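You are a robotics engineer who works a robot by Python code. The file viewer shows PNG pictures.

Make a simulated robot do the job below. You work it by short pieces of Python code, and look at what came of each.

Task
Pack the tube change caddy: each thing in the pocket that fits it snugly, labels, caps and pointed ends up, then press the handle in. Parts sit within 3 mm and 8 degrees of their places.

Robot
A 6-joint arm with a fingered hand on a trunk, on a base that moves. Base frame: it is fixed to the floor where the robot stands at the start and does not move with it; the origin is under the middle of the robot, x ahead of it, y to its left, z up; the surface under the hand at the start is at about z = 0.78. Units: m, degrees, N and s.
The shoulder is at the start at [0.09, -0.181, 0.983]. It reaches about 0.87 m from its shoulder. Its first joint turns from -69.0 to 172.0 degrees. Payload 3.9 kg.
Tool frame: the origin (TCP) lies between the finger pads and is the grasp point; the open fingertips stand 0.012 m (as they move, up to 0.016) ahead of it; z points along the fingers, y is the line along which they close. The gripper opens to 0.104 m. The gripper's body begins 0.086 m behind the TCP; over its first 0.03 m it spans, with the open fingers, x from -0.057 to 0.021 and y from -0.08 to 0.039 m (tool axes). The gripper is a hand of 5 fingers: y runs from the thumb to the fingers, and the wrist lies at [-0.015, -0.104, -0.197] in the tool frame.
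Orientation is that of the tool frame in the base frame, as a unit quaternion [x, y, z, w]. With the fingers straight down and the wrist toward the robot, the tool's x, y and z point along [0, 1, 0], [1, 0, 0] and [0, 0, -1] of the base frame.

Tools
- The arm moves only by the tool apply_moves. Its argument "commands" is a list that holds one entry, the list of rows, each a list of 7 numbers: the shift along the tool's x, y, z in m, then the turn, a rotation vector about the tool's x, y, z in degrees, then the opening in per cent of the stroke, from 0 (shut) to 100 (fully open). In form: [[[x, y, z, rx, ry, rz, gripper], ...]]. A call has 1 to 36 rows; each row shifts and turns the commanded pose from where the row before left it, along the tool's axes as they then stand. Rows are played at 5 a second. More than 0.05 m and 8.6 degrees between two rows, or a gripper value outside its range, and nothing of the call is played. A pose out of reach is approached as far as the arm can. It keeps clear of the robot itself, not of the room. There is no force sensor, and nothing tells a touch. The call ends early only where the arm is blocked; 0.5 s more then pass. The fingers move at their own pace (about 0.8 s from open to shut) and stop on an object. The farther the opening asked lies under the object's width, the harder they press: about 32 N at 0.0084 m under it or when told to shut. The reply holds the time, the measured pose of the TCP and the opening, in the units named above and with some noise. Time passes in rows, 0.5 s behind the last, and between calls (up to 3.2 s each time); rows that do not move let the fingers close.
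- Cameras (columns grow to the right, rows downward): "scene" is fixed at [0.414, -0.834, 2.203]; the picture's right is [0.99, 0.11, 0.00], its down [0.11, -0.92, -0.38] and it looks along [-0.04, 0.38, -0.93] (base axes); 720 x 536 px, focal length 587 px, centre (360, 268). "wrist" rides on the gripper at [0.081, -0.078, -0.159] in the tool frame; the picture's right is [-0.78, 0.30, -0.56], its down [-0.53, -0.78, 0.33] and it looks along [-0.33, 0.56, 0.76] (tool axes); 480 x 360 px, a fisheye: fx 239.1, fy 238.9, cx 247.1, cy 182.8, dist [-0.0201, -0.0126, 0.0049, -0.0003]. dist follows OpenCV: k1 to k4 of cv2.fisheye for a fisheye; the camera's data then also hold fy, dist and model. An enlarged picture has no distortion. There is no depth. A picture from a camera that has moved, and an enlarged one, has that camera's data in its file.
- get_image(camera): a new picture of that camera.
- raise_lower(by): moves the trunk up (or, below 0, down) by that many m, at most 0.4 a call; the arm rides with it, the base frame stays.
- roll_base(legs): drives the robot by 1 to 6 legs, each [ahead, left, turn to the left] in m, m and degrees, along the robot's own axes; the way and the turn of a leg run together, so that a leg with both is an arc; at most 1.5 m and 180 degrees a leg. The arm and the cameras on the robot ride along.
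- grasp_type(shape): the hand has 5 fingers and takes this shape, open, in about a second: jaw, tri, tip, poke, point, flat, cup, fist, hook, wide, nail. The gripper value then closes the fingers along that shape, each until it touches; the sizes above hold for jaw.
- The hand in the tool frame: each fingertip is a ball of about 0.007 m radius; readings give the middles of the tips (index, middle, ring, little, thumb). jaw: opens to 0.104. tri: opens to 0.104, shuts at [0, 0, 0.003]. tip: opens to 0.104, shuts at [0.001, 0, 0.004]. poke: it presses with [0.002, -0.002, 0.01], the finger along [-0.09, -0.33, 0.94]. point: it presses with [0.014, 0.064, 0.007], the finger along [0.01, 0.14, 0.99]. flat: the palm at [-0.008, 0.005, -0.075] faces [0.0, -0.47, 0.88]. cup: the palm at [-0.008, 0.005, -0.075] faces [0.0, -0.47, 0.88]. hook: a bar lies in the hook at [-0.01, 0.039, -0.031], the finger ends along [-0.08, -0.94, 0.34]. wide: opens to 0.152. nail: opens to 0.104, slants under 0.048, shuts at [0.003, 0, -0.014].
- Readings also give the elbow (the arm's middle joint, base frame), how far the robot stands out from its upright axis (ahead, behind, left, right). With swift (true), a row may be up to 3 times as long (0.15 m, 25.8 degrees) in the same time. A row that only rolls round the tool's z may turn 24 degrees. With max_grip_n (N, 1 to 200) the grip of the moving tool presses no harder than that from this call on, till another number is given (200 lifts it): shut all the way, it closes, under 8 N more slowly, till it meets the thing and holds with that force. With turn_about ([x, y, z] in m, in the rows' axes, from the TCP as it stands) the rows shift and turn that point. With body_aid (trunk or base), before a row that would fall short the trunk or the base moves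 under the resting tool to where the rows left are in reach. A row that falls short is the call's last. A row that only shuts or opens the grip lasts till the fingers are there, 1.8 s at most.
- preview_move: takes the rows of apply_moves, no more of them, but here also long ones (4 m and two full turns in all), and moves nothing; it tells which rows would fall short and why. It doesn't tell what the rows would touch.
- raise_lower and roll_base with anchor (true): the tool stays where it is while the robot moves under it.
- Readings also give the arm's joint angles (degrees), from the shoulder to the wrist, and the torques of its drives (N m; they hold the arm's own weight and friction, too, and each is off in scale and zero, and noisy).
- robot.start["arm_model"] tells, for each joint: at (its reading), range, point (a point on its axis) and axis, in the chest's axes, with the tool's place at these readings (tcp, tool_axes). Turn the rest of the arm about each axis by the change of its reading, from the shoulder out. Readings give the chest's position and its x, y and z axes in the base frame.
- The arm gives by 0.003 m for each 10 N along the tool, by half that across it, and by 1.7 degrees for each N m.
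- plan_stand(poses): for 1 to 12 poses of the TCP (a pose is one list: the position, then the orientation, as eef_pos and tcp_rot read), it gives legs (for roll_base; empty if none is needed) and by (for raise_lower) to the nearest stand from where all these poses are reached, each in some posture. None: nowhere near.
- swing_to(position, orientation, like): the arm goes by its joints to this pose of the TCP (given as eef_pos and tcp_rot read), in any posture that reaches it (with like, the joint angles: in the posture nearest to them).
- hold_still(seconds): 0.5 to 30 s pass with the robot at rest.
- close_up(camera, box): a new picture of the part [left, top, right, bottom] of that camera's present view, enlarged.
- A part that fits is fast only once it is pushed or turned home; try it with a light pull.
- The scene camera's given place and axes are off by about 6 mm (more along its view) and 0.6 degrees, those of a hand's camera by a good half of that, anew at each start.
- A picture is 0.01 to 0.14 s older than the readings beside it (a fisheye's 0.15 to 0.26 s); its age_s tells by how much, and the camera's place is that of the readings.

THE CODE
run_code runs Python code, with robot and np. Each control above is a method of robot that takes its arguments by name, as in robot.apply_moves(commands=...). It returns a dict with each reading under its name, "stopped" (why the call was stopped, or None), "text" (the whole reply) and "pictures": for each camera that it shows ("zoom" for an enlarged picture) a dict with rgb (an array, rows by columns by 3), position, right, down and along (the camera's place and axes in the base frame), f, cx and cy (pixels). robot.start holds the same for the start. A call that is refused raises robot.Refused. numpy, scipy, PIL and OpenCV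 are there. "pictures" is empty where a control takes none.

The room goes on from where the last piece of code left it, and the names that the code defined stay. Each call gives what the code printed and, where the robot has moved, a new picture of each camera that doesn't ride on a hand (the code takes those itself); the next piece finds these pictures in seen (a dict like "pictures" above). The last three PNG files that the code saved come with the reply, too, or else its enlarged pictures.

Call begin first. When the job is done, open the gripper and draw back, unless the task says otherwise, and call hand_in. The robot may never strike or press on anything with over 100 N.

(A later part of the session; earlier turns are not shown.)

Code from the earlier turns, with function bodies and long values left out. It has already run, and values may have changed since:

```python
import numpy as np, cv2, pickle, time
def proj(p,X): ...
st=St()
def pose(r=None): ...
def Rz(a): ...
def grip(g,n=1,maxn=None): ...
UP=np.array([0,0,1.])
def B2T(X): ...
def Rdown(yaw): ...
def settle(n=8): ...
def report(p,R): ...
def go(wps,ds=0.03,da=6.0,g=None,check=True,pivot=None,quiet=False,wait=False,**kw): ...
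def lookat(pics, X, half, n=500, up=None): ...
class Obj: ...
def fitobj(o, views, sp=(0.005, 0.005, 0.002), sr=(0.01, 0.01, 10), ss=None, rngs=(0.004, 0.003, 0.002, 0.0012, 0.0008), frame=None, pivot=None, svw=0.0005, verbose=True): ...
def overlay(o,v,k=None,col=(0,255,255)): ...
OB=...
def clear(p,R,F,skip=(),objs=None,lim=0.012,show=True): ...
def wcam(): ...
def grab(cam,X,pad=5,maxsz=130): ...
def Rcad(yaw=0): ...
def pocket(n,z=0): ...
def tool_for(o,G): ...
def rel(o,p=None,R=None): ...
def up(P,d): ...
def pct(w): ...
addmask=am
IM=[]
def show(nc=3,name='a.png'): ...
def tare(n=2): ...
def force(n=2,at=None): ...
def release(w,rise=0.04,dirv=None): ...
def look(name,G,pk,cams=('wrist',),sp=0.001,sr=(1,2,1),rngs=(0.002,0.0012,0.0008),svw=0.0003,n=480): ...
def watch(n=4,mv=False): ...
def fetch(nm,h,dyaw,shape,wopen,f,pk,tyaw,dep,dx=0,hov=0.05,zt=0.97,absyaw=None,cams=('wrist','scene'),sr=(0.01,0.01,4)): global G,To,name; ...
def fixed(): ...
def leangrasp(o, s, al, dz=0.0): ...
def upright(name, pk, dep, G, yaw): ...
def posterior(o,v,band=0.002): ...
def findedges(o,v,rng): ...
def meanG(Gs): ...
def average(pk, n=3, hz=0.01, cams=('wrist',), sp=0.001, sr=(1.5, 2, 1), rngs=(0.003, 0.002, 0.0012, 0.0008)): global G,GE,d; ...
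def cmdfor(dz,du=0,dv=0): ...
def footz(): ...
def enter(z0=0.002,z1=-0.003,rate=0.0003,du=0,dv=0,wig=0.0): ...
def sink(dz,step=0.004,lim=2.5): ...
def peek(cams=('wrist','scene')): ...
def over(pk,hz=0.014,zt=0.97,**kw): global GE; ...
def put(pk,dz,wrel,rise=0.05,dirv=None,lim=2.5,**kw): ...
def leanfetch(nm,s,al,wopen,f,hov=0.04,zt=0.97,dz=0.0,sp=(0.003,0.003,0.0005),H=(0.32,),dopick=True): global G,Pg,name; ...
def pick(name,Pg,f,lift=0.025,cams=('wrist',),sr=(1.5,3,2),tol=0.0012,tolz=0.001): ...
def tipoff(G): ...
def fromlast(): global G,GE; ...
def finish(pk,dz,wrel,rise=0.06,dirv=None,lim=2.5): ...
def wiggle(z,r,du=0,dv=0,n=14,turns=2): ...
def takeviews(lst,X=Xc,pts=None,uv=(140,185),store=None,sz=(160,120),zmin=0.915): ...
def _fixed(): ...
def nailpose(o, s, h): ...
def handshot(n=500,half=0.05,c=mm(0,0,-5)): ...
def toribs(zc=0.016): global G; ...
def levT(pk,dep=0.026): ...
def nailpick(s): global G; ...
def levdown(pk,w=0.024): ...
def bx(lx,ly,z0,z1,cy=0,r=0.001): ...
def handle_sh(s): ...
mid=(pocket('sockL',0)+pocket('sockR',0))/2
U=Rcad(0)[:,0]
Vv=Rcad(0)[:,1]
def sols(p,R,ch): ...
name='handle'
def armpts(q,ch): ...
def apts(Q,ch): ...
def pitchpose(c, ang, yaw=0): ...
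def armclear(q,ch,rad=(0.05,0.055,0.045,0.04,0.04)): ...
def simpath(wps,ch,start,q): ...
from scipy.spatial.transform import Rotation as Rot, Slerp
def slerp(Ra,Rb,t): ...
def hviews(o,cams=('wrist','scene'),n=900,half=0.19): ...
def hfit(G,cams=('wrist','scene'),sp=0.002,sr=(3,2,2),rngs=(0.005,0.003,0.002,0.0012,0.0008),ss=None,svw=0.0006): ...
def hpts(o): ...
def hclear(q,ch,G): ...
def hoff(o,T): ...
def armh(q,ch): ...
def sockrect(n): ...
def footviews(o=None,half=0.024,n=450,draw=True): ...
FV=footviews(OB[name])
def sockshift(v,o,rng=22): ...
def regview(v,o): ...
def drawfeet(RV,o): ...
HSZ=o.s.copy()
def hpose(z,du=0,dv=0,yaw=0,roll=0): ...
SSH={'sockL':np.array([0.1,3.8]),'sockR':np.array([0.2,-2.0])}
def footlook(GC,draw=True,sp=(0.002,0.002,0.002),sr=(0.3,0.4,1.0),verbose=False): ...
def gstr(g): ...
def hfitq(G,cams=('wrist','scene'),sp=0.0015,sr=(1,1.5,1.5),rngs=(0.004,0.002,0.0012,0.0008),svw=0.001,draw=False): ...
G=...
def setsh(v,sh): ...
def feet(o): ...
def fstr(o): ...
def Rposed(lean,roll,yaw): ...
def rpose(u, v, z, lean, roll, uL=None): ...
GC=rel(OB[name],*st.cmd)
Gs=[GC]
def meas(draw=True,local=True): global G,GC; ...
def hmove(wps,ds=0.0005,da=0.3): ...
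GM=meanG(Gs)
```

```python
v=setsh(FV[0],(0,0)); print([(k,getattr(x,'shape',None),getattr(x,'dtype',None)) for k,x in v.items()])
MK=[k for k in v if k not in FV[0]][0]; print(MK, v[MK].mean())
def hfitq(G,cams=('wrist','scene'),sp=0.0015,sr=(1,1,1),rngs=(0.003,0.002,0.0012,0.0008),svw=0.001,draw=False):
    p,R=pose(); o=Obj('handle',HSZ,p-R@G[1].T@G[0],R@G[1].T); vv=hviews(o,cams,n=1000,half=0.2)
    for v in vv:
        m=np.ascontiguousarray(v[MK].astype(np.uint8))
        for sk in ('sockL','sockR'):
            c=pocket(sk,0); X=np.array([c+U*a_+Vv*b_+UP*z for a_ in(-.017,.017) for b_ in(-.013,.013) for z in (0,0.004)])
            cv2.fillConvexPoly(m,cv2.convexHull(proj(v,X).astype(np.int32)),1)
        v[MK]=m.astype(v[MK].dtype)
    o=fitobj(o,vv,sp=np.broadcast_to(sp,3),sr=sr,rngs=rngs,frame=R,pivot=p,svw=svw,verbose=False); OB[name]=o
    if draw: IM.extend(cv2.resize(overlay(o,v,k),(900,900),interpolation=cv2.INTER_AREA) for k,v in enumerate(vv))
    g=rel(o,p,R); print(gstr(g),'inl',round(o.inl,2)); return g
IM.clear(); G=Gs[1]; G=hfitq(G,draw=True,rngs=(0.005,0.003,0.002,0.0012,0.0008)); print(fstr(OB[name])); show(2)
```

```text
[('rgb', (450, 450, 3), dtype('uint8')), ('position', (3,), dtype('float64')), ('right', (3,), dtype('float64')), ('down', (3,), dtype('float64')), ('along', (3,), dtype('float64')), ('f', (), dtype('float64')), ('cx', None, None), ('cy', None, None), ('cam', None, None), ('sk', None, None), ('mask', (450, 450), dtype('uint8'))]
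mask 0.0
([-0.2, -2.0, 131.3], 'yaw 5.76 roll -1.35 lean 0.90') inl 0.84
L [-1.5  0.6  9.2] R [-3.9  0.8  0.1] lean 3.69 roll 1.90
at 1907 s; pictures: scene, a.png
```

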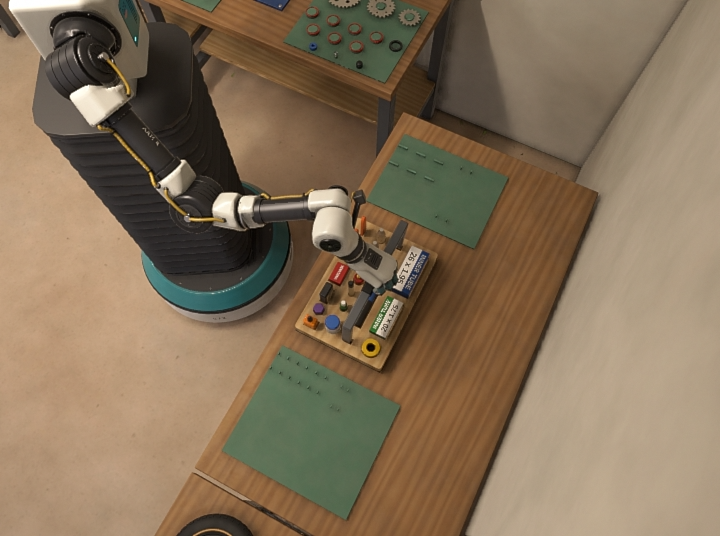

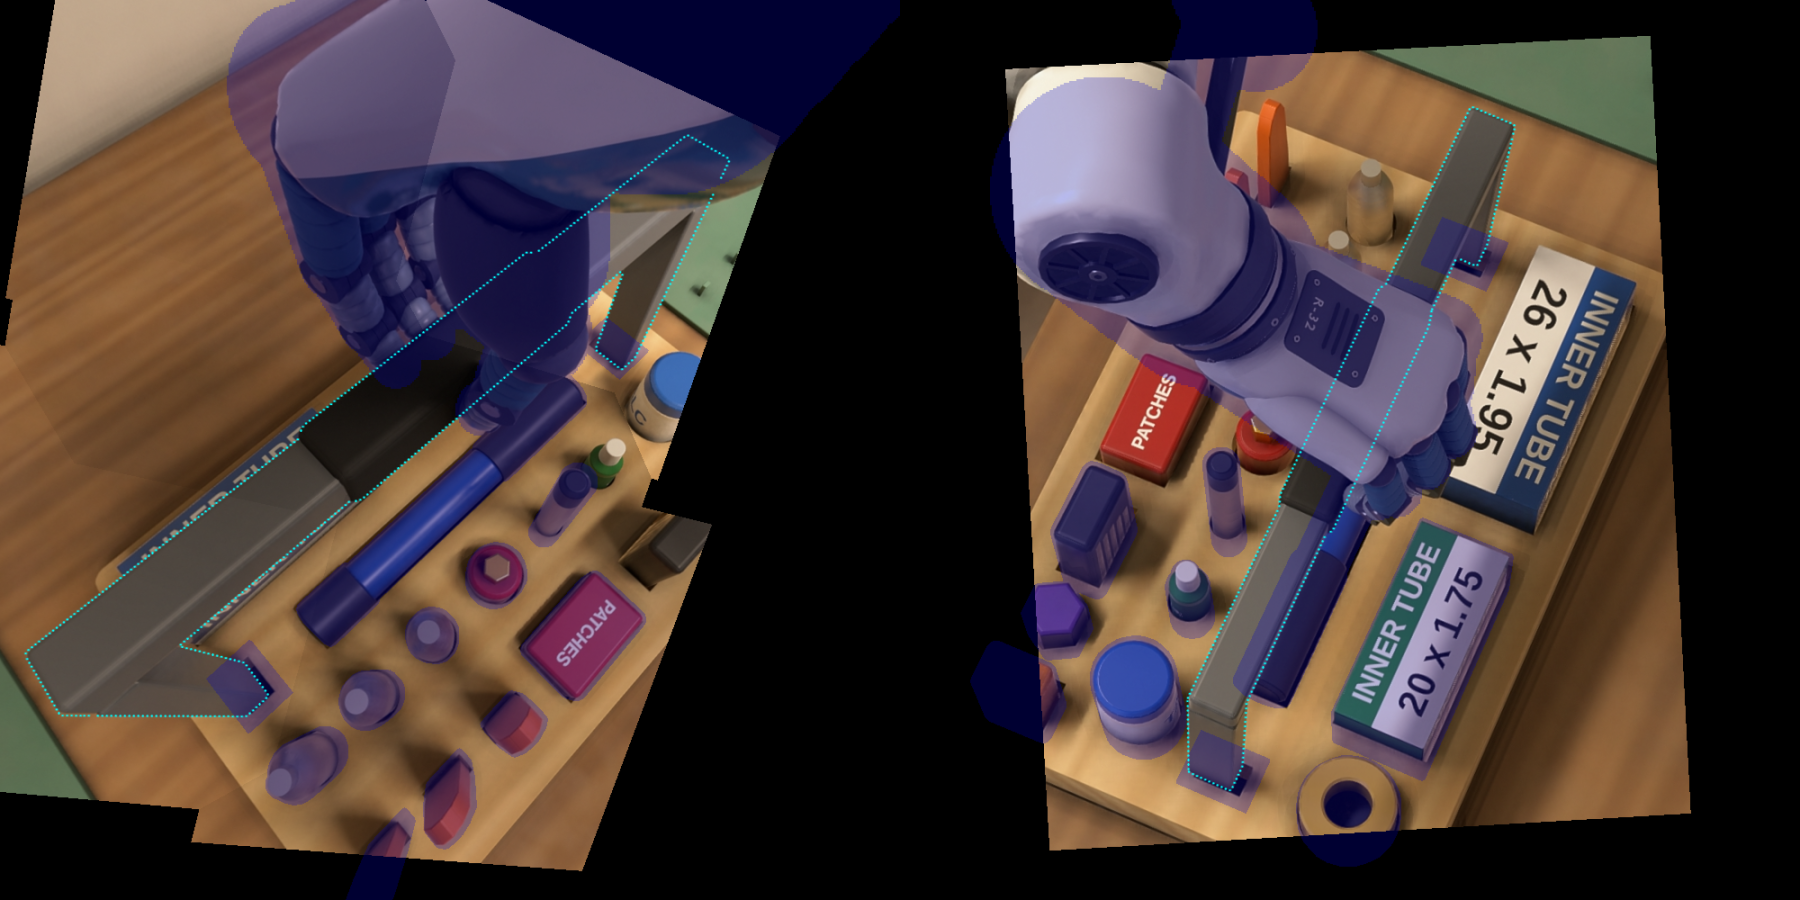

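```python
IM.clear()
GM=rel(OB[name],*st.cmd)
def look2(draw=True):
    global G,GC
    settle(); G=hfitq(G); o=OB[name]; print('  ',fstr(o)); GC=rel(o,*st.cmd)
    if draw: footviews(draw=False)
    return o
hmove([(-3.0,0.8,-0.8,3.6,1.9,-2)])
hmove([(-2.0,-0.8,-1.2,3.6,1.9,-2)])
hmove([(1.2,-0.6,-1.8,3.6,1.9,-2)])
look2(); show(4)
```

```text
(-3.0, 0.8, -0.8, 3.6, 1.9, -2) [-0.2 -0.2  0.3]
(-2.0, -0.8, -1.2, 3.6, 1.9, -2) [ 0.  -0.1  0.2]
(1.2, -0.6, -1.8, 3.6, 1.9, -2) [-0.5 -0.4 -0.1]
([0.3, -2.9, 133.2], 'yaw 5.80 roll -1.24 lean 0.31') inl 0.81
   L [-1.3  0.5  7.6] R [ 0.1  0.7 -3.7] lean 4.10 roll 2.28
at 1915 s; pictures: scene, a.png
```

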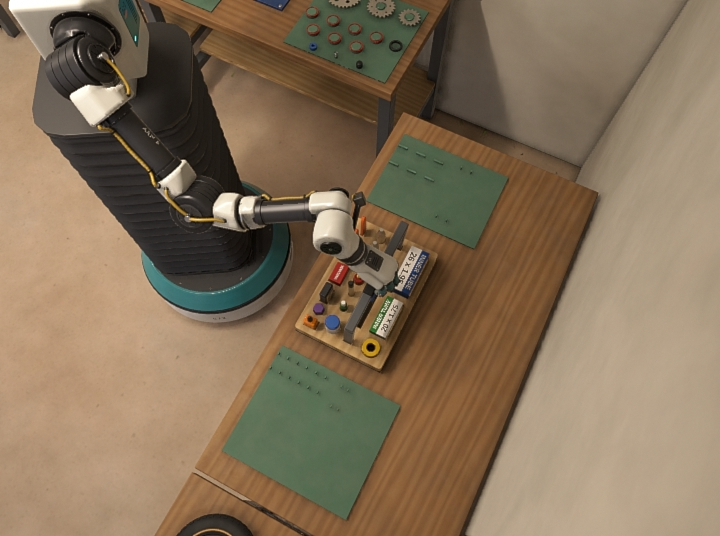

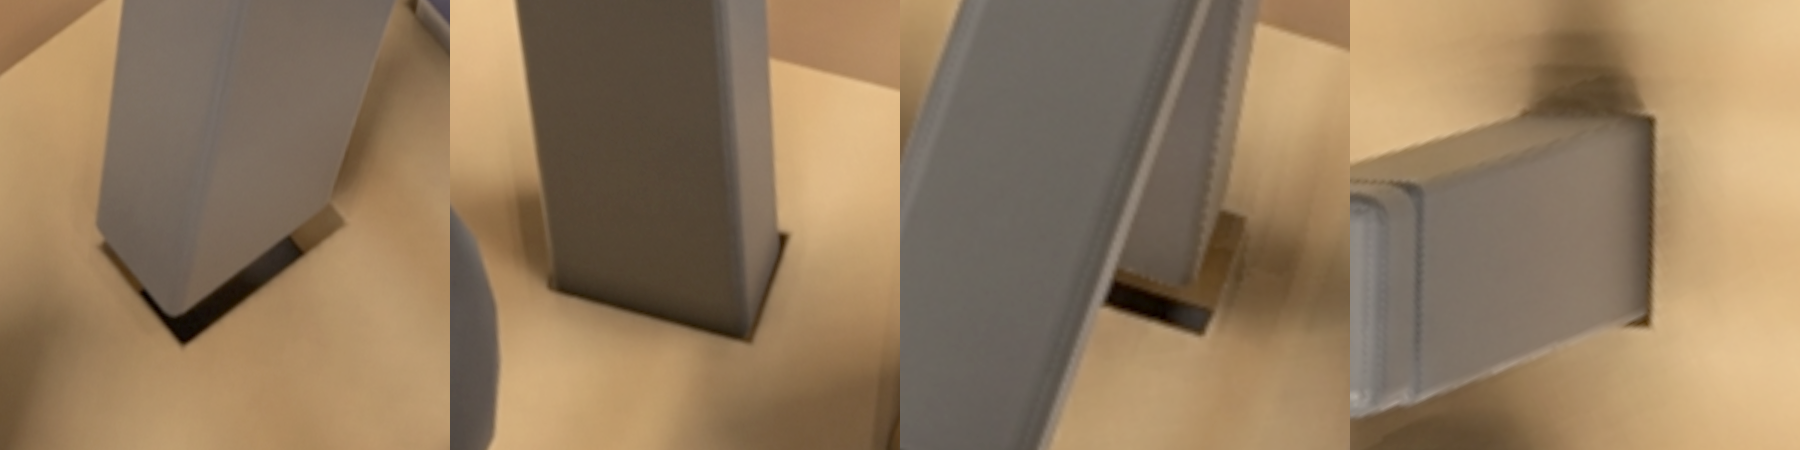

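```python
IM.clear()
GM=meanG([GM,GC])
def rl(zL,zR): return np.degrees(np.arcsin((zL-zR)/279.9))
hmove([(0,0.1,-4,3,rl(3,-4),-2.5)],ds=0.0006,da=0.2); look2(); GM=meanG([GM,GC])
hmove([(0,0.1,-4,3,rl(-0.5,-4),-2.5)],ds=0.0006,da=0.15)
hmove([(0,0.1,-4,3,rl(-1.5,-4),-2)],ds=0.0006,da=0.15)
hmove([(0,0.1,-4,3,rl(-2.2,-4),1.5)],ds=0.0006,da=0.15); look2(); show(4)
```

```text
(0, 0.1, -4, 3, np.float64(1.4330556498498692), -2.5) [-0.6  0.1  0.3]
([-0.9, -2.9, 132.2], 'yaw 6.01 roll -0.83 lean 0.38') inl 0.86
   L [-2.2 -0.7  4.3] R [ 0.4 -0.6 -3.9] lean 2.81 roll 1.65
(0, 0.1, -4, 3, np.float64(0.7164717923090456), -2.5) [-0.3 -0.5 -0.1]
(0, 0.1, -4, 3, np.float64(0.5117590331239803), -2) [-0.1 -1.9  1.4]
(0, 0.1, -4, 3, np.float64(0.3684641443200388), 1.5) [-0.5 -1.2  1.2]
([-0.3, -1.8, 130.6], 'yaw 5.56 roll -0.99 lean -0.19') inl 0.86
   L [-2.7  0.7 -0.2] R [-0.1  0.7 -2.5] lean 3.60 roll 0.43
at 1926 s; pictures: scene, a.png
```

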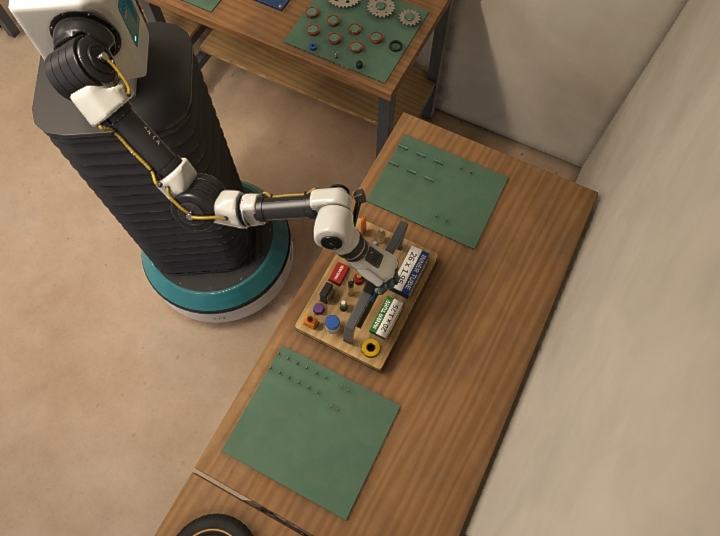

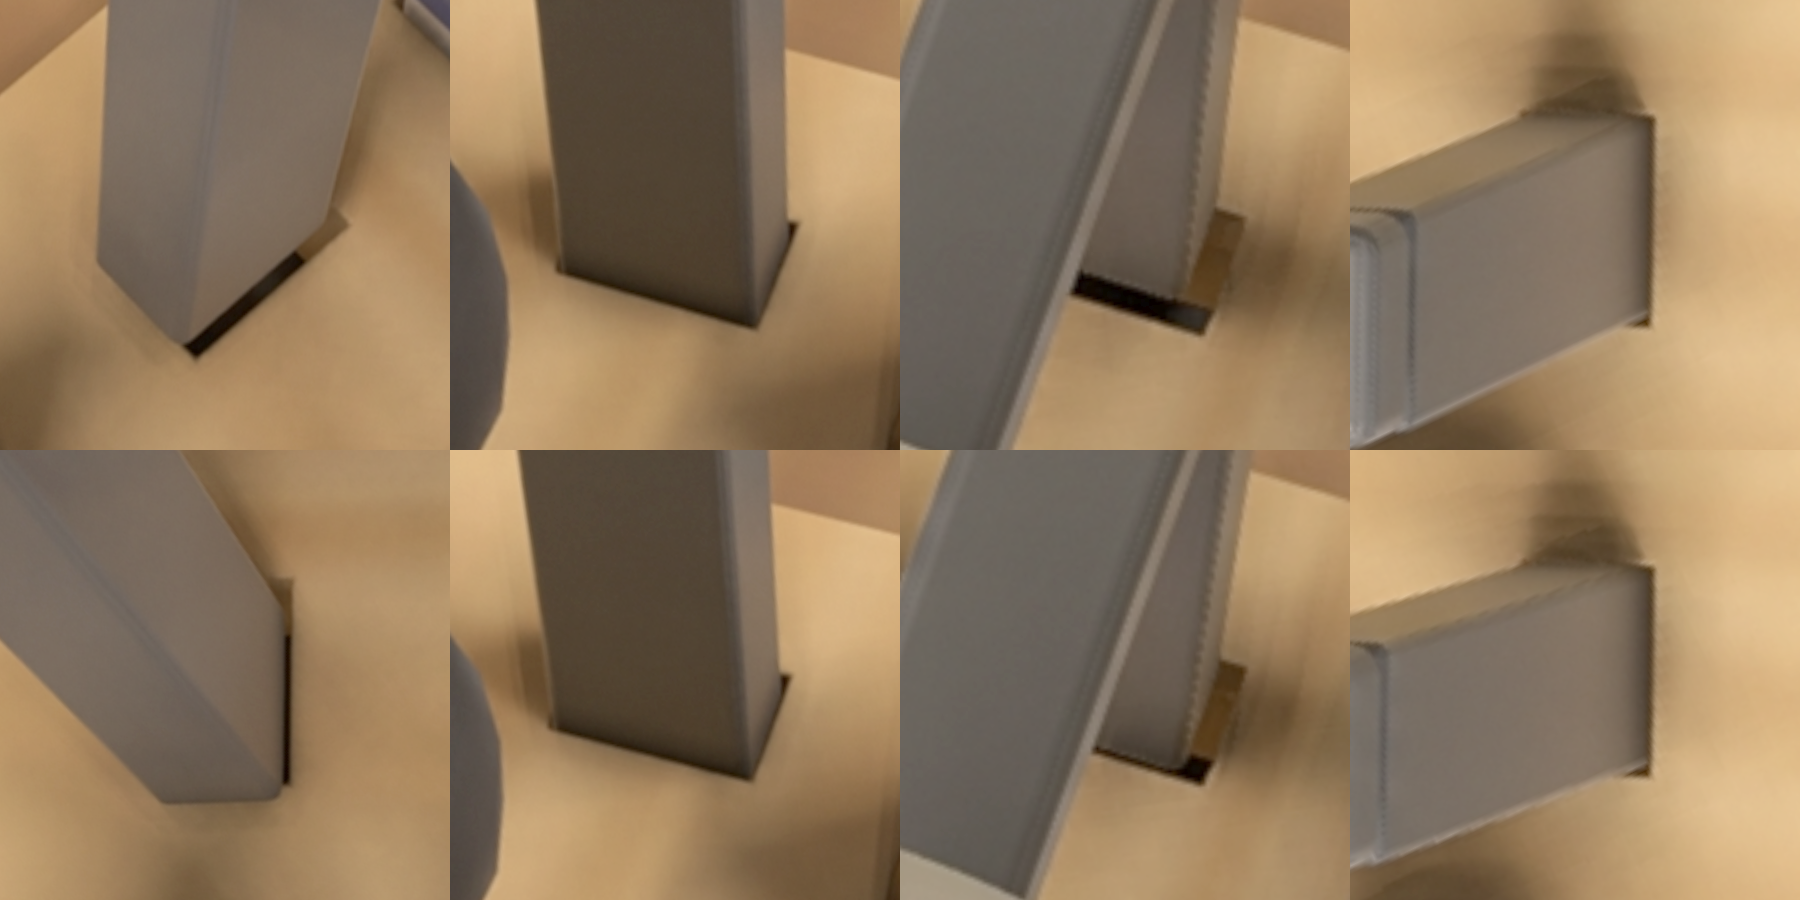

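```python
IM.clear()
hmove([(0,0,-4.5,2.2,rl(1.2,-4.5),0.5)],ds=0.0006,da=0.15); o=look2(); show(4)
```

```text
(0, 0, -4.5, 2.2, np.float64(1.166875743063312), 0.5) [-0.2  0.2  0.1]
([-0.6, -2.4, 132.5], 'yaw 5.91 roll -1.45 lean 0.91') inl 0.85
   L [ 0.1 -0.8  0.5] R [-0.3 -0.8 -2.7] lean 1.84 roll 0.65
at 1930 s; pictures: scene, a.png
```

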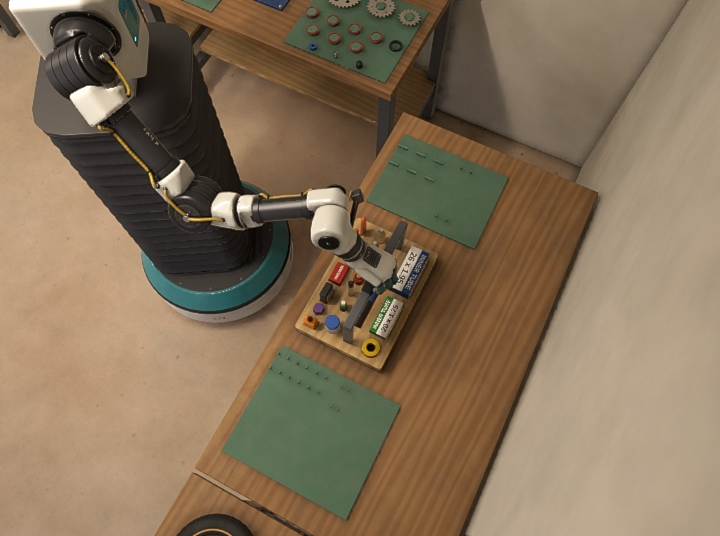

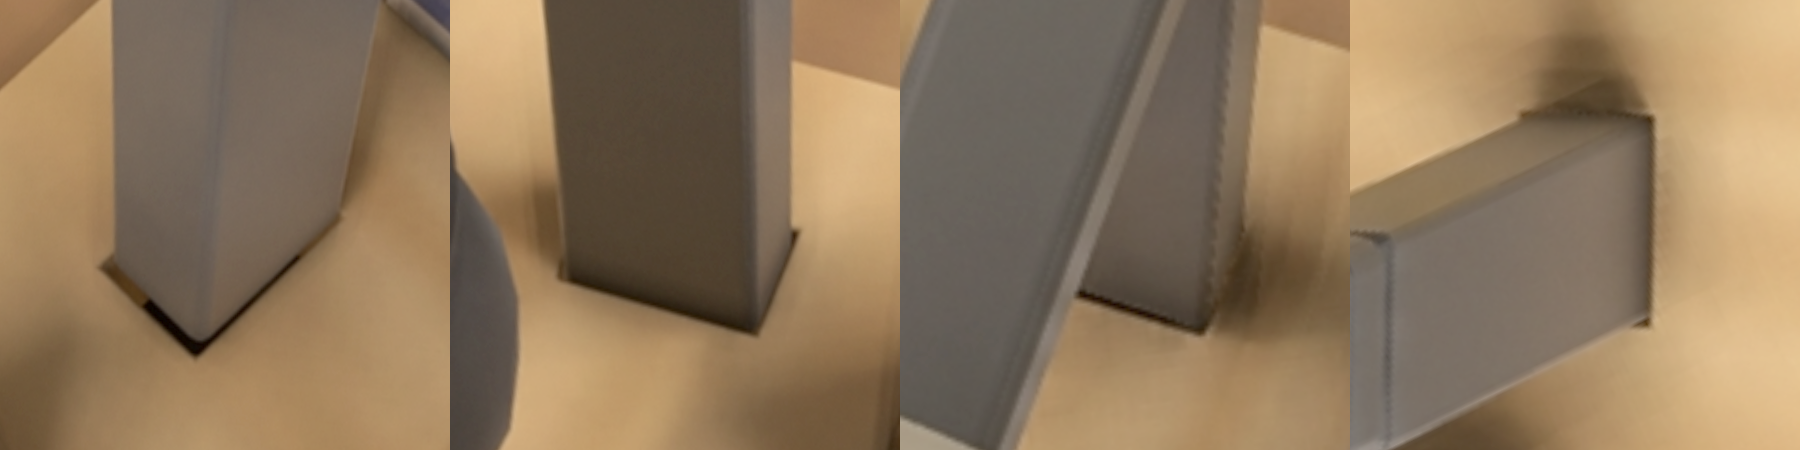

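```python
IM.clear()
hmove([(0,0,-4.5,2.2,rl(0.8,-4.5),-0.4),(0,0,-4.5,2.0,rl(-2.0,-4.5),-0.4)],ds=0.0005,da=0.1); o=look2(); show(4)
```

```text
(0, 0, -4.5, 2.0, np.float64(0.5117590331239803), -0.4) [-0.4  0.1  0. ]
([-0.4, -0.3, 131.2], 'yaw 5.45 roll -1.30 lean 0.31') inl 0.84
   L [-1.3  0.5 -2.4] R [-0.1  0.5 -3.7] lean 2.22 roll 0.26
at 1935 s; pictures: scene, a.png
```

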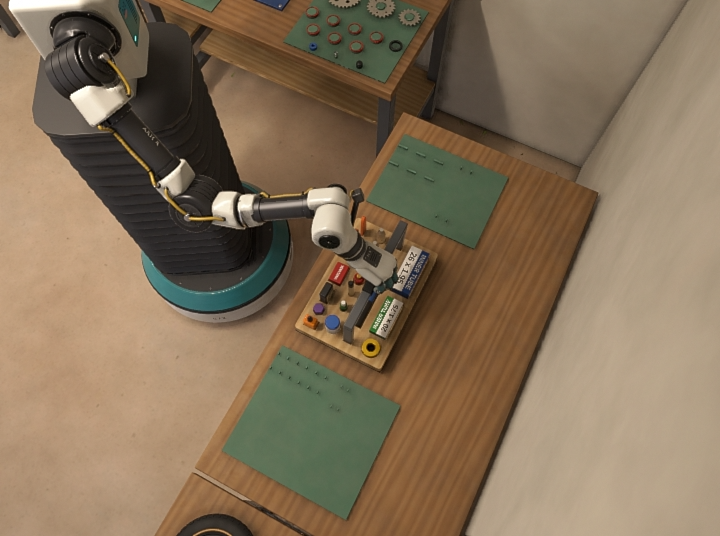

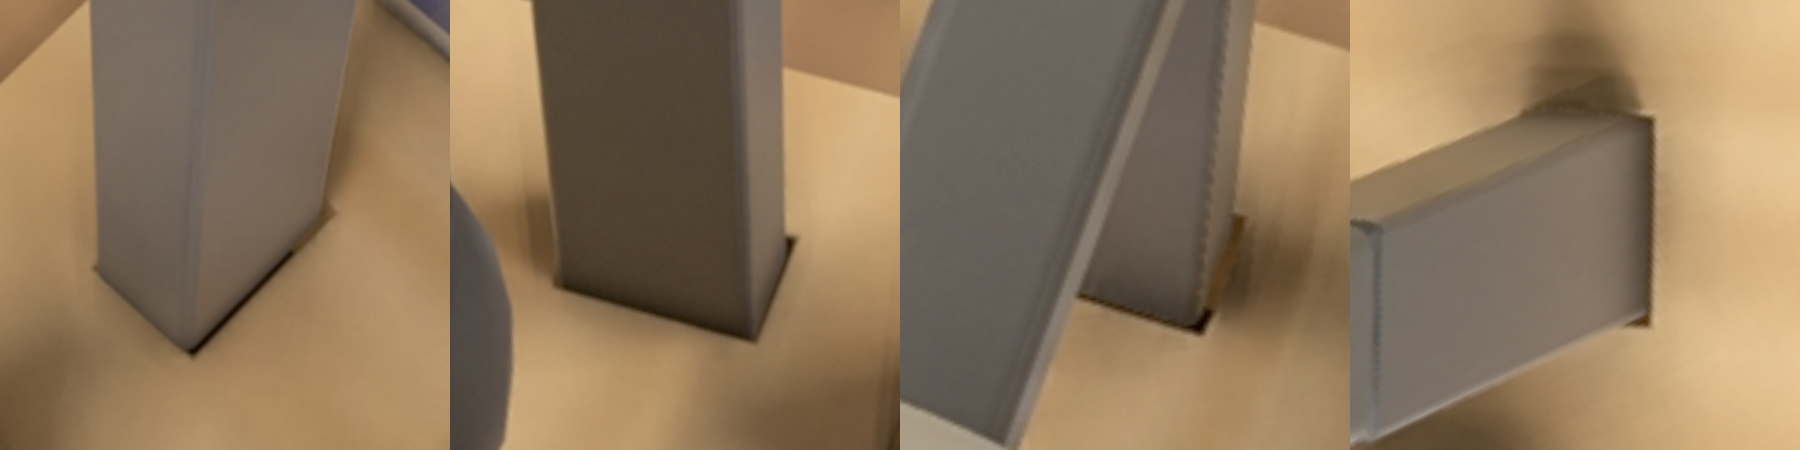

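```python
IM.clear()
hmove([(0,-0.2,-4.5,1.8,rl(-2.2,-4.5),0.8),(0,-0.2,-5.5,1.5,rl(-4.5,-5.5),0.5)],ds=0.0005,da=0.1); o=look2(); show(4)
```

```text
(0, -0.2, -5.5, 1.5, np.float64(0.20470132691348), 0.5) [-0.5  0.1 -0.1]
([0.1, -2.9, 132.9], 'yaw 5.66 roll -1.18 lean 0.36') inl 0.83
   L [ 0.4 -0.8 -4.5] R [ 0.5 -0.9 -5.2] lean 1.79 roll 0.15
at 1939 s; pictures: scene, a.png
```

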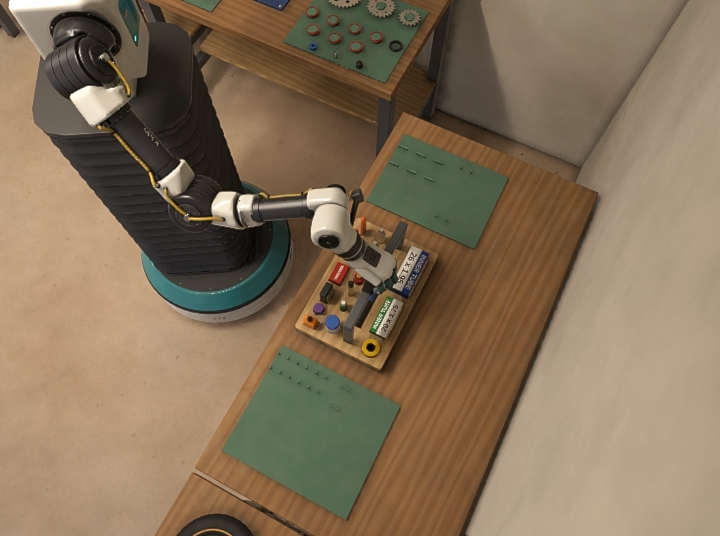

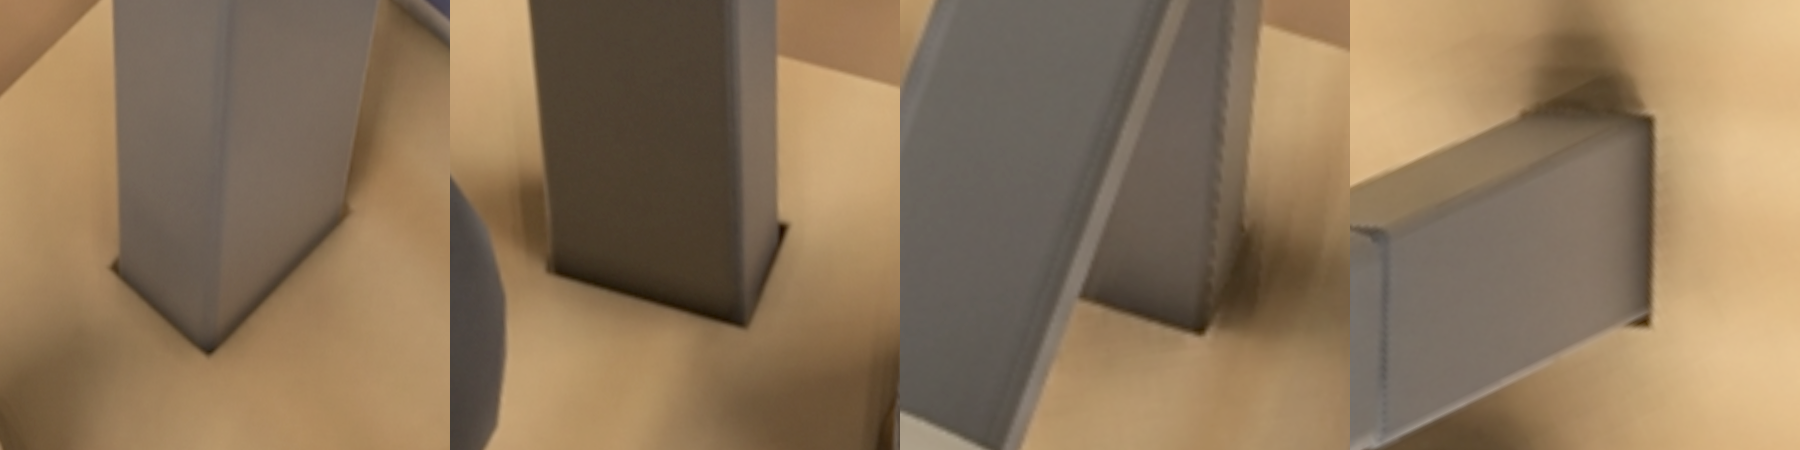

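```python
IM.clear()
GM=meanG([GM,GC])
F=hmove([(0,0,-7,0,0,0)],ds=0.001,da=0.2)
for z in (-10,-13,-16,-18,-20,-22,-24,-26,-28):
    F=hmove([(0,0,z,0,0,0)],ds=0.001,da=0.2)
    if F[2]>4 or np.abs(F[:2]).max()>4: break
o=look2(); print(st.last['gripper_width']); show(4)
```

```text
(0, 0, -7, 0, 0, 0) [-1.1  0.1  0.3]
(0, 0, -10, 0, 0, 0) [-1.1  0.3  0.1]
(0, 0, -13, 0, 0, 0) [-0.9  0.1 -0. ]
(0, 0, -16, 0, 0, 0) [-1.  -0.2  0.2]
(0, 0, -18, 0, 0, 0) [-0.9 -0.5  0.2]
(0, 0, -20, 0, 0, 0) [-0.9 -0.2  0. ]
(0, 0, -22, 0, 0, 0) [-1.1 -0.6  0.3]
(0, 0, -24, 0, 0, 0) [-0.7  0.3  0. ]
(0, 0, -26, 0, 0, 0) [-0.7  0.1  0.1]
(0, 0, -28, 0, 0, 0) [-0.2 -1.6  2. ]
([0.4, -2.6, 133.1], 'yaw 6.00 roll -0.68 lean 0.12') inl 0.65
   L [  1.   1. -26.] R [  0.6   0.9 -27.5] lean -0.05 roll 0.31
0.0174
at 1962 s; pictures: scene, a.png
```

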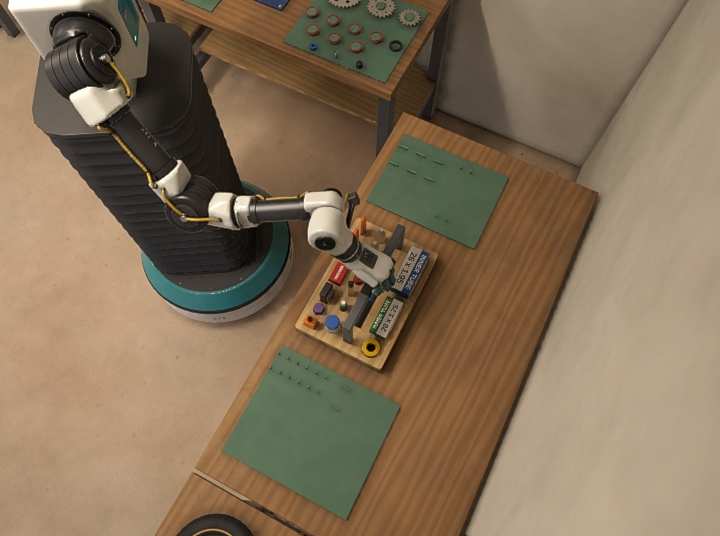

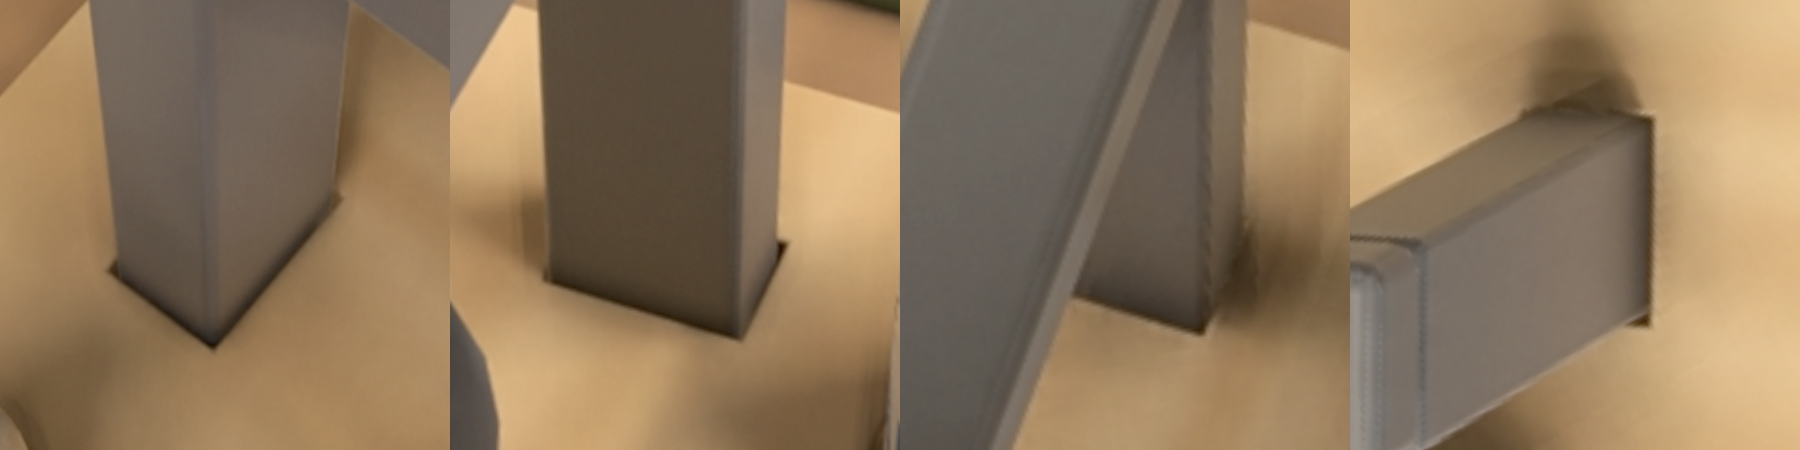

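```python
IM.clear()
def scenedepth():
    # height of both feet from the fixed camera alone, with the legs held to their sockets
    o=Obj('handle',HSZ,mid-UP*0.0265,Rcad(180)); V=np.vstack(o.parts()); v=addmask(lookat(grab('scene',np.vstack([V+0.01,V-0.01])),mid+UP*0.06,0.18,1100))
    m=np.ascontiguousarray(v['mask'].astype(np.uint8))
    for sk in ('sockL','sockR'):
        c=pocket(sk,0); X=np.array([c+U*a_+Vv*b_+UP*z for a_ in(-.017,.017) for b_ in(-.013,.013) for z in (0.004,-0.035)])
        cv2.fillConvexPoly(m,cv2.convexHull(proj(v,X).astype(np.int32)),1)
    v['mask']=m
    o=fitobj(o,[v],sp=(0.0005,0.0001,0.004),sr=(1,1.5,0.1),rngs=(0.003,0.002,0.0012,0.0008),svw=0.00005,pivot=o.p,verbose=False); print('   scene',fstr(o),'inl',round(o.inl,2)); return o,v
scenedepth()
for z in (-29.5,-31,-32.5,-34,-35.5):
    F=hmove([(0,0,z,0,0,0)],ds=0.001,da=0.2); print('   tcp',(B2T(pose()[0])*1000).round(1),st.last['gripper_width']); o,v=scenedepth()
    if F[2]>22 or np.abs(F[:2]).max()>8: break
IM.append(overlay(o,v,0)); look2(draw=False); show(1)
```

```text
scene L [  0.5   0.  -27.3] R [  0.5   0.  -26. ] lean -0.10 roll -0.25 inl 0.93
(0, 0, -29.5, 0, 0, 0) [-3.2 -1.9  5.4]
   tcp [ 470.  -162.   920.8] 0.0174
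   scene L [  0.3   0.  -27. ] R [  0.3  -0.  -26.2] lean -0.05 roll -0.18 inl 0.93
(0, 0, -31, 0, 0, 0) [-3.3 -1.6  6.5]
   tcp [ 470.  -162.   920.7] 0.0174
   scene L [  0.2   0.  -27.1] R [  0.2  -0.  -26.1] lean -0.04 roll -0.20 inl 0.91
(0, 0, -32.5, 0, 0, 0) [-3.5 -1.5  7.8]
   tcp [ 470.1 -162.   920.6] 0.0174
   scene L [  0.2   0.  -27.1] R [  0.2  -0.  -26.2] lean -0.04 roll -0.20 inl 0.92
(0, 0, -34, 0, 0, 0) [-2.7 -2.6 10.3]
   tcp [ 470.  -161.9  920.4] 0.0176
   scene L [  0.2   0.  -27.1] R [  0.3  -0.  -26.1] lean -0.04 roll -0.20 inl 0.9
(0, 0, -35.5, 0, 0, 0) [-2.4 -1.3 11.7]
   tcp [ 470.1 -162.   920.3] 0.0176
   scene L [  0.3   0.  -27.1] R [  0.3  -0.  -26.1] lean -0.05 roll -0.20 inl 0.92
([0.1, -1.4, 131.3], 'yaw 5.81 roll -0.92 lean -0.20') inl 0.78
   L [  0.    1.4 -25.7] R [ -0.3   1.4 -26.2] lean 0.11 roll 0.10
at 1972 s; pictures: scene, a.png
```

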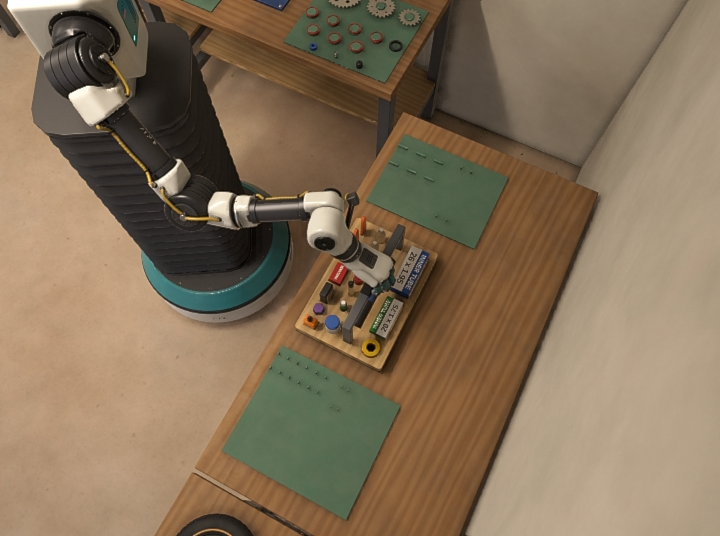

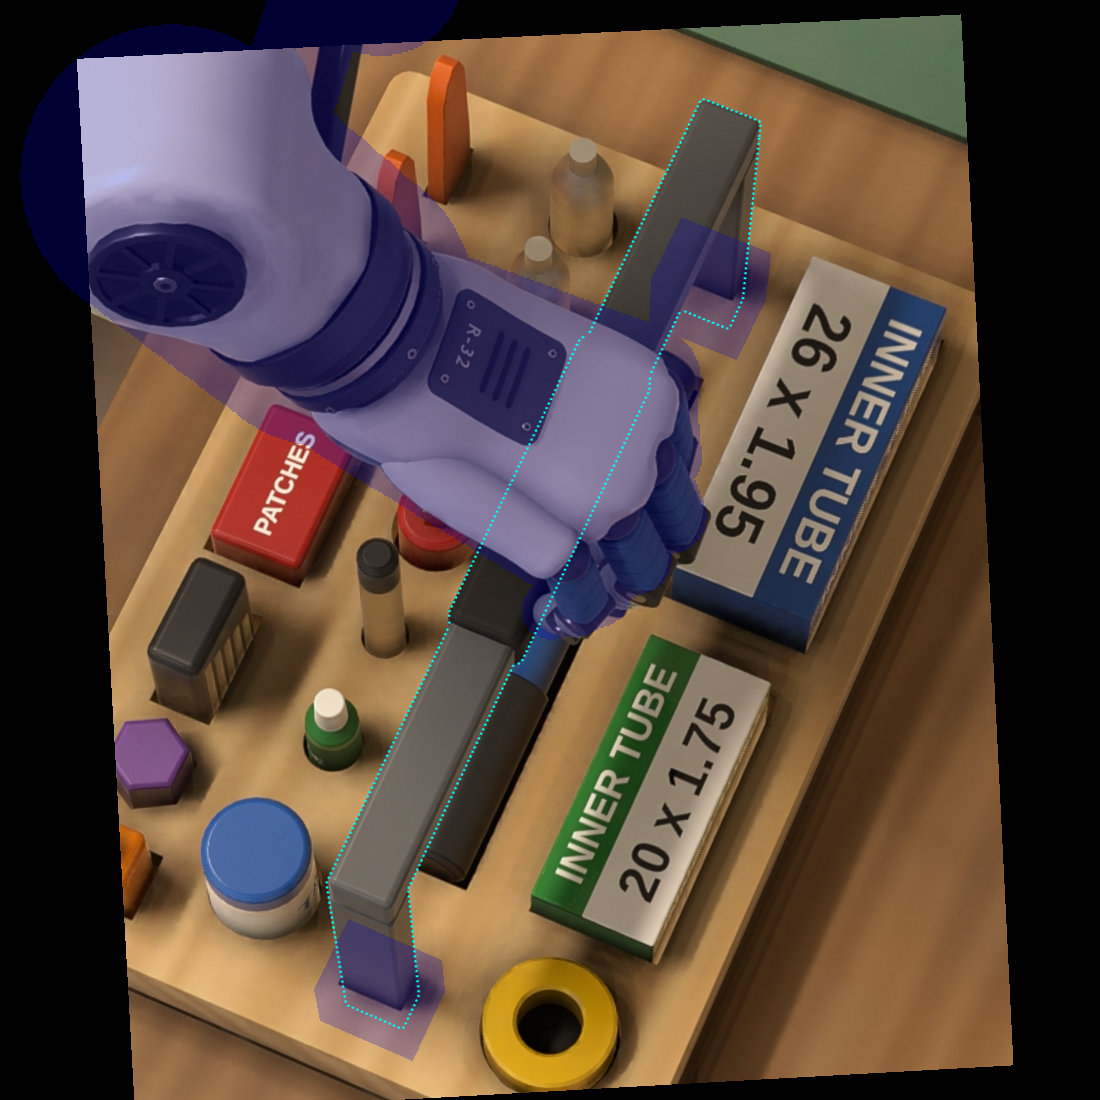

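```python
IM.clear()
print(st.last['text'][:600]); report(*st.cmd)
for z in (-31,-28,-26.5,-25,-23.5,-22):
    F=hmove([(0,0,z,0,0,0)],ds=0.001,da=0.2); print('   tcp',(B2T(pose()[0])*1000).round(1),(B2T(st.cmd[0])*1000).round(1),st.last['gripper_width']); o,v=scenedepth()
    if F[2]<-4: break
IM.append(overlay(o,v,0)); show(1)
```

```text
time_s: 1972.3
eef_pos: [0.3863, -0.313, 0.9203]
tcp_rot: [0.794, 0.608, 0.008, -0.004]
gripper_width: 0.0176
shape: jaw
fingertips: [[0.0057, 0.0178, 0.004], [-0.0115, 0.0169, 0.0036], [-0.0266, 0.0153, 0.0005], [-0.0421, 0.013, -0.0118], [0.0004, -0.0182, 0.004]]
joint angles: [24.3, 29.0, 0.0, 74.9, 15.1, -65.2, 20.4]
joint torques: [9.71, 5.74, -0.06, 2.84, -0.08, 0.13, 0.03]
elbow: [-0.0232, -0.2484, 1.0738]
trunk travel left (down, up): [-0.43, 0.027]
robot x, y, heading: [-0.2435, 0.0615, 11.1]
stands out: [0.595, 0.314, 0.284, 0.553]
chest position: [-0.2717, 0.0497, 1.3281]
chest axes
at [ 0.4701 -0.162   0.9203] err mm [0.6 0.6 8.3] deg [-0.1 -0.3 -0.1] q [ 24  29   0  75  15 -65  20] w 0.0176
(0, 0, -31, 0, 0, 0) [-3.  -1.6  5.4]
   tcp [ 470.1 -161.9  920.7] [ 469.5 -162.6  916.5] 0.0176
   scene L [  0.3   0.  -27.1] R [  0.3  -0.  -26.1] lean -0.05 roll -0.20 inl 0.91
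(0, 0, -28, 0, 0, 0) [-0.9 -0.3  0.3]
   tcp [ 470.  -162.   921.1] [ 469.5 -162.6  919.5] 0.0176
   scene L [  0.3   0.  -27.1] R [  0.3  -0.  -26.1] lean -0.05 roll -0.19 inl 0.91
(0, 0, -26.5, 0, 0, 0) [-2.6  2.1 -2.3]
   tcp [ 470.  -162.2  921.2] [ 469.5 -162.6  921. ] 0.0176
   scene L [  0.3   0.  -27.1] R [  0.3  -0.  -26.1] lean -0.05 roll -0.20 inl 0.9
(0, 0, -25, 0, 0, 0) [-1.9  1.1 -3.1]
   tcp [ 470.  -162.1  921.3] [ 469.5 -162.6  922.5] 0.0174
   scene L [  0.3   0.  -27.1] R [  0.3  -0.  -26.1] lean -0.05 roll -0.19 inl 0.92
(0, 0, -23.5, 0, 0, 0) [-1.8  0.4 -7.6]
   tcp [ 470.9 -163.3  921.6] [ 469.5 -162.6  924. ] 0.0172
   scene L [  0.3   0.  -27.1] R [  0.3  -0.  -26.1] lean -0.05 roll -0.20 inl 0.92
at 1981 s; pictures: scene, a.png
```

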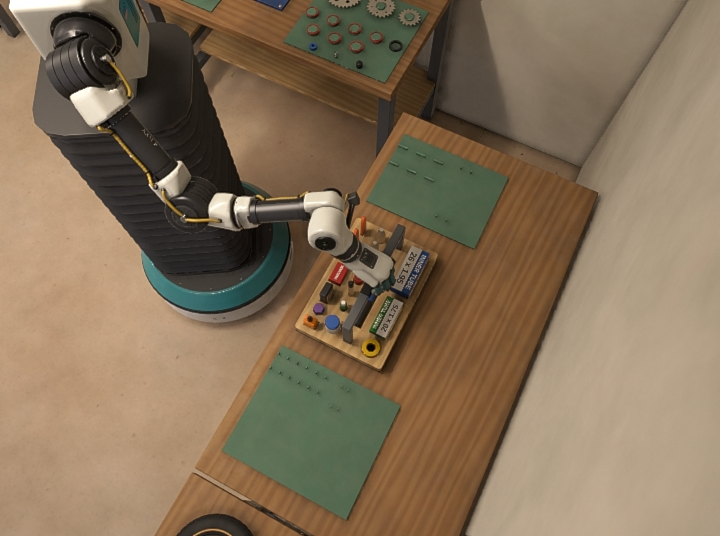

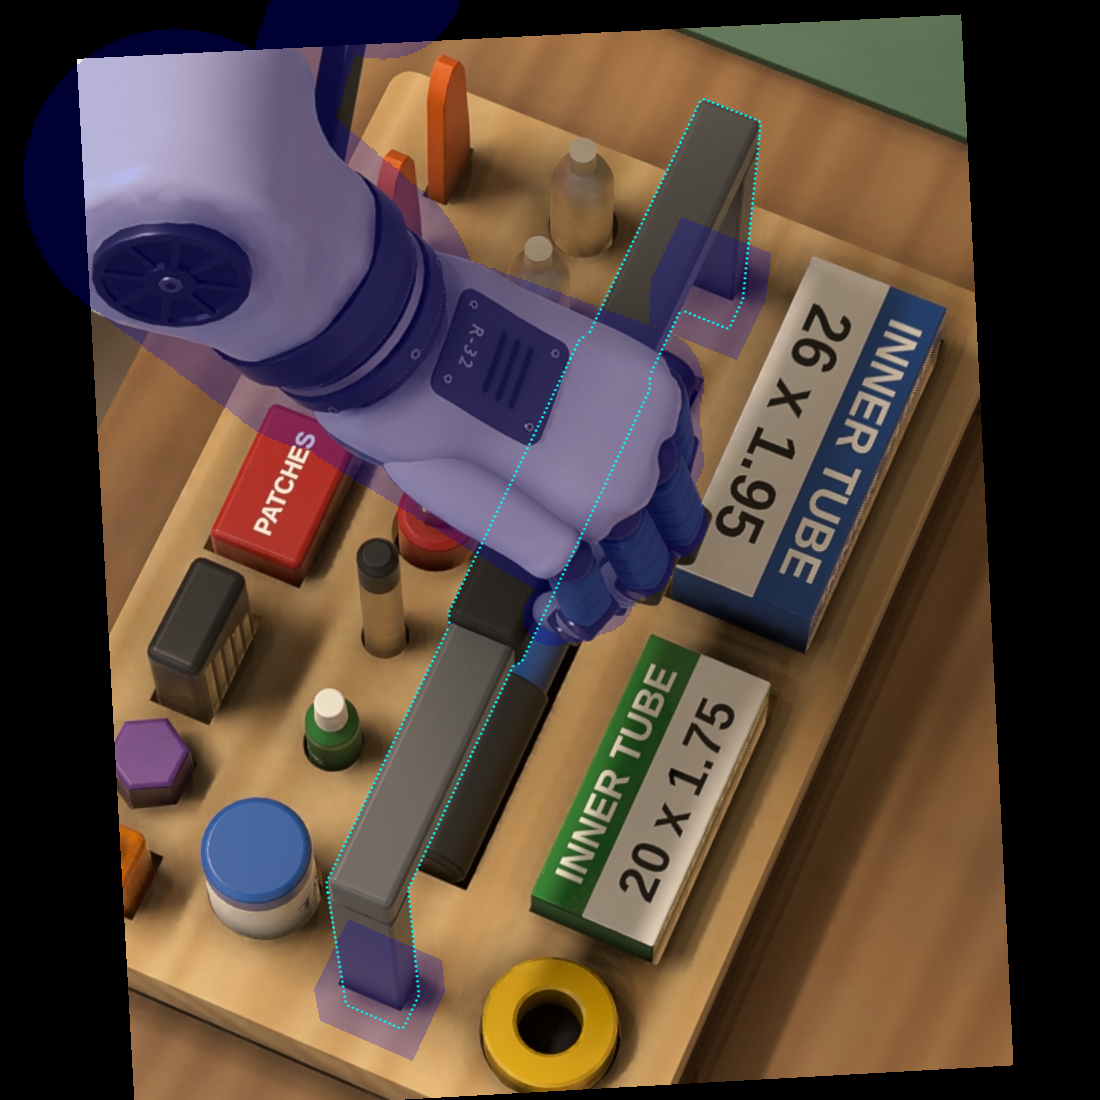

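```python
IM.clear()
hmove([(0,0,-27.5,0,0,0)],ds=0.001,da=0.2)
grip(pct(0.046),2); settle(); go(up(st.cmd,0.035),ds=0.01,check=False,wait=True)
OB[name]=Obj('handle',HSZ,mid-UP*0.0265,Rcad(180)); scenedepth()
Rg=Rdown(-0.87+4.5)
for vv_ in (0.128,-0.112):
    c=mid+Vv*vv_+U*0.0003; Pg=(np.r_[c[:2],0.9215],Rg)
    print(clear(*Pg,np.array(st.last['fingertips']),lim=0.015))
    go(up(Pg,0.035),ds=0.02,wait=True); go(Pg,ds=0.005,wait=True); tare()
    grip(0,2,25); settle(); print('held',st.last['gripper_width'],force())
    for h in (-0.003,-0.006,-0.009,-0.012):
        go(up(Pg,h),ds=0.001,check=False,wait=True,quiet=True); F=force(); print(h,F,(B2T(pose()[0])*1000).round(1))
        if F[2]>22 or np.abs(F[:2]).max()>9: break
    scenedepth()
    go(up(Pg,-0.001),ds=0.002,check=False,wait=True,quiet=True); print(force())
    grip(pct(0.046),2); settle(); go(up(Pg,0.035),ds=0.008,check=False,wait=True)
    o,v=scenedepth()
IM.append(overlay(o,v,0)); show(1)
```

```text
(0, 0, -27.5, 0, 0, 0) [0.8 1.  4.3]
at [ 0.4702 -0.1617  0.9555] err mm [0.7 0.9 0.5] deg [-0.1 -0.1 -0.1] q [ 25  31   0  80  17 -71  21] w 0.0454
   scene L [  0.3   0.  -27.1] R [  0.3  -0.  -26.1] lean -0.08 roll -0.20 inl 0.93
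  clear: [(11.9, 'handle', 'ix3')]
[(11.9, 'handle', 'ix3')]
at [ 0.4746 -0.0349  0.9561] err mm [ 2.4  1.8 -0.4] deg [ 0.2 -0.3  0.4] q [ 36  13   0  70  -3 -72  23] w 0.0454
at [ 0.4738 -0.0356  0.9225] err mm [1.7 1.1 1. ] deg [ 0.2 -0.3  0.4] q [ 35  12   0  66  -4 -66  24] w 0.0454
held 0.0134 [ 0.1 -0.1 -0.3]
-0.003 [-2.5  1.7  4.5] [472.9 -35.4 922.5]
-0.006 [-1.9  2.1  6.9] [472.9 -35.4 922.4]
-0.009 [-2.8  2.1 11. ] [473.9 -34.4 921.4]
-0.012 [-5.5  1.7 15.1] [474.1 -34.3 921. ]
   scene L [ -0.1   0.  -24.9] R [  0.1  -0.  -24.4] lean 0.15 roll -0.09 inl 0.81
[-2.5  1.8  2.4]
at [ 0.4726 -0.0371  0.9566] err mm [ 0.4 -0.4  0.1] deg [ 0.2 -0.1 -0.1] q [ 36  13   0  71  -4 -72  23] w 0.0461
   scene L [ -0.1   0.  -24.6] R [  0.1  -0.  -24.3] lean 0.17 roll -0.07 inl 0.83
  clear: [(11.7, 'handle', 'ix3')]
[(11.7, 'handle', 'ix3')]
at [ 0.4689 -0.2752  0.9574] err mm [0.4 1.4 0.9] deg [ 0.3 -0.2 -0.1] q [ 15  47   0  80  32 -64  23] w 0.0461
at [ 0.4702 -0.2754  0.9223] err mm [1.7 1.3 0.8] deg [ 0.3 -0.2 -0.1] q [ 16  44   0  75  30 -60  20] w 0.0461
held 0.015 [-1.2  0.3 -0.4]
-0.003 [-1.1  0.5  5.6] [ 470.6 -274.5  922.2]
-0.006 [-2.3  1.1  9.9] [ 470.2 -275.1  922.8]
-0.009 [-1.3  1.6 12.8] [ 470.1 -275.1  922.6]
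off command [-0.0019 -0.0013 -0.0128] [-0.0681  0.6648 -0.2703]
Traceback (most recent call last):
  File "code180", line 12, in <module>
    go(up(Pg,h),ds=0.001,check=False,wait=True,quiet=True); F=force(); print(h,F,(B2T(pose()[0])*1000).round(1))
    ~~^^^^^^^^^^^^^^^^^^^^^^^^^^^^^^^^^^^^^^^^^^^^^^^^^^^^
RuntimeError: stopped
at 2028 s; pictures: scene, 4390_zoom.png, 4399_zoom.png, 4400_zoom.png
```

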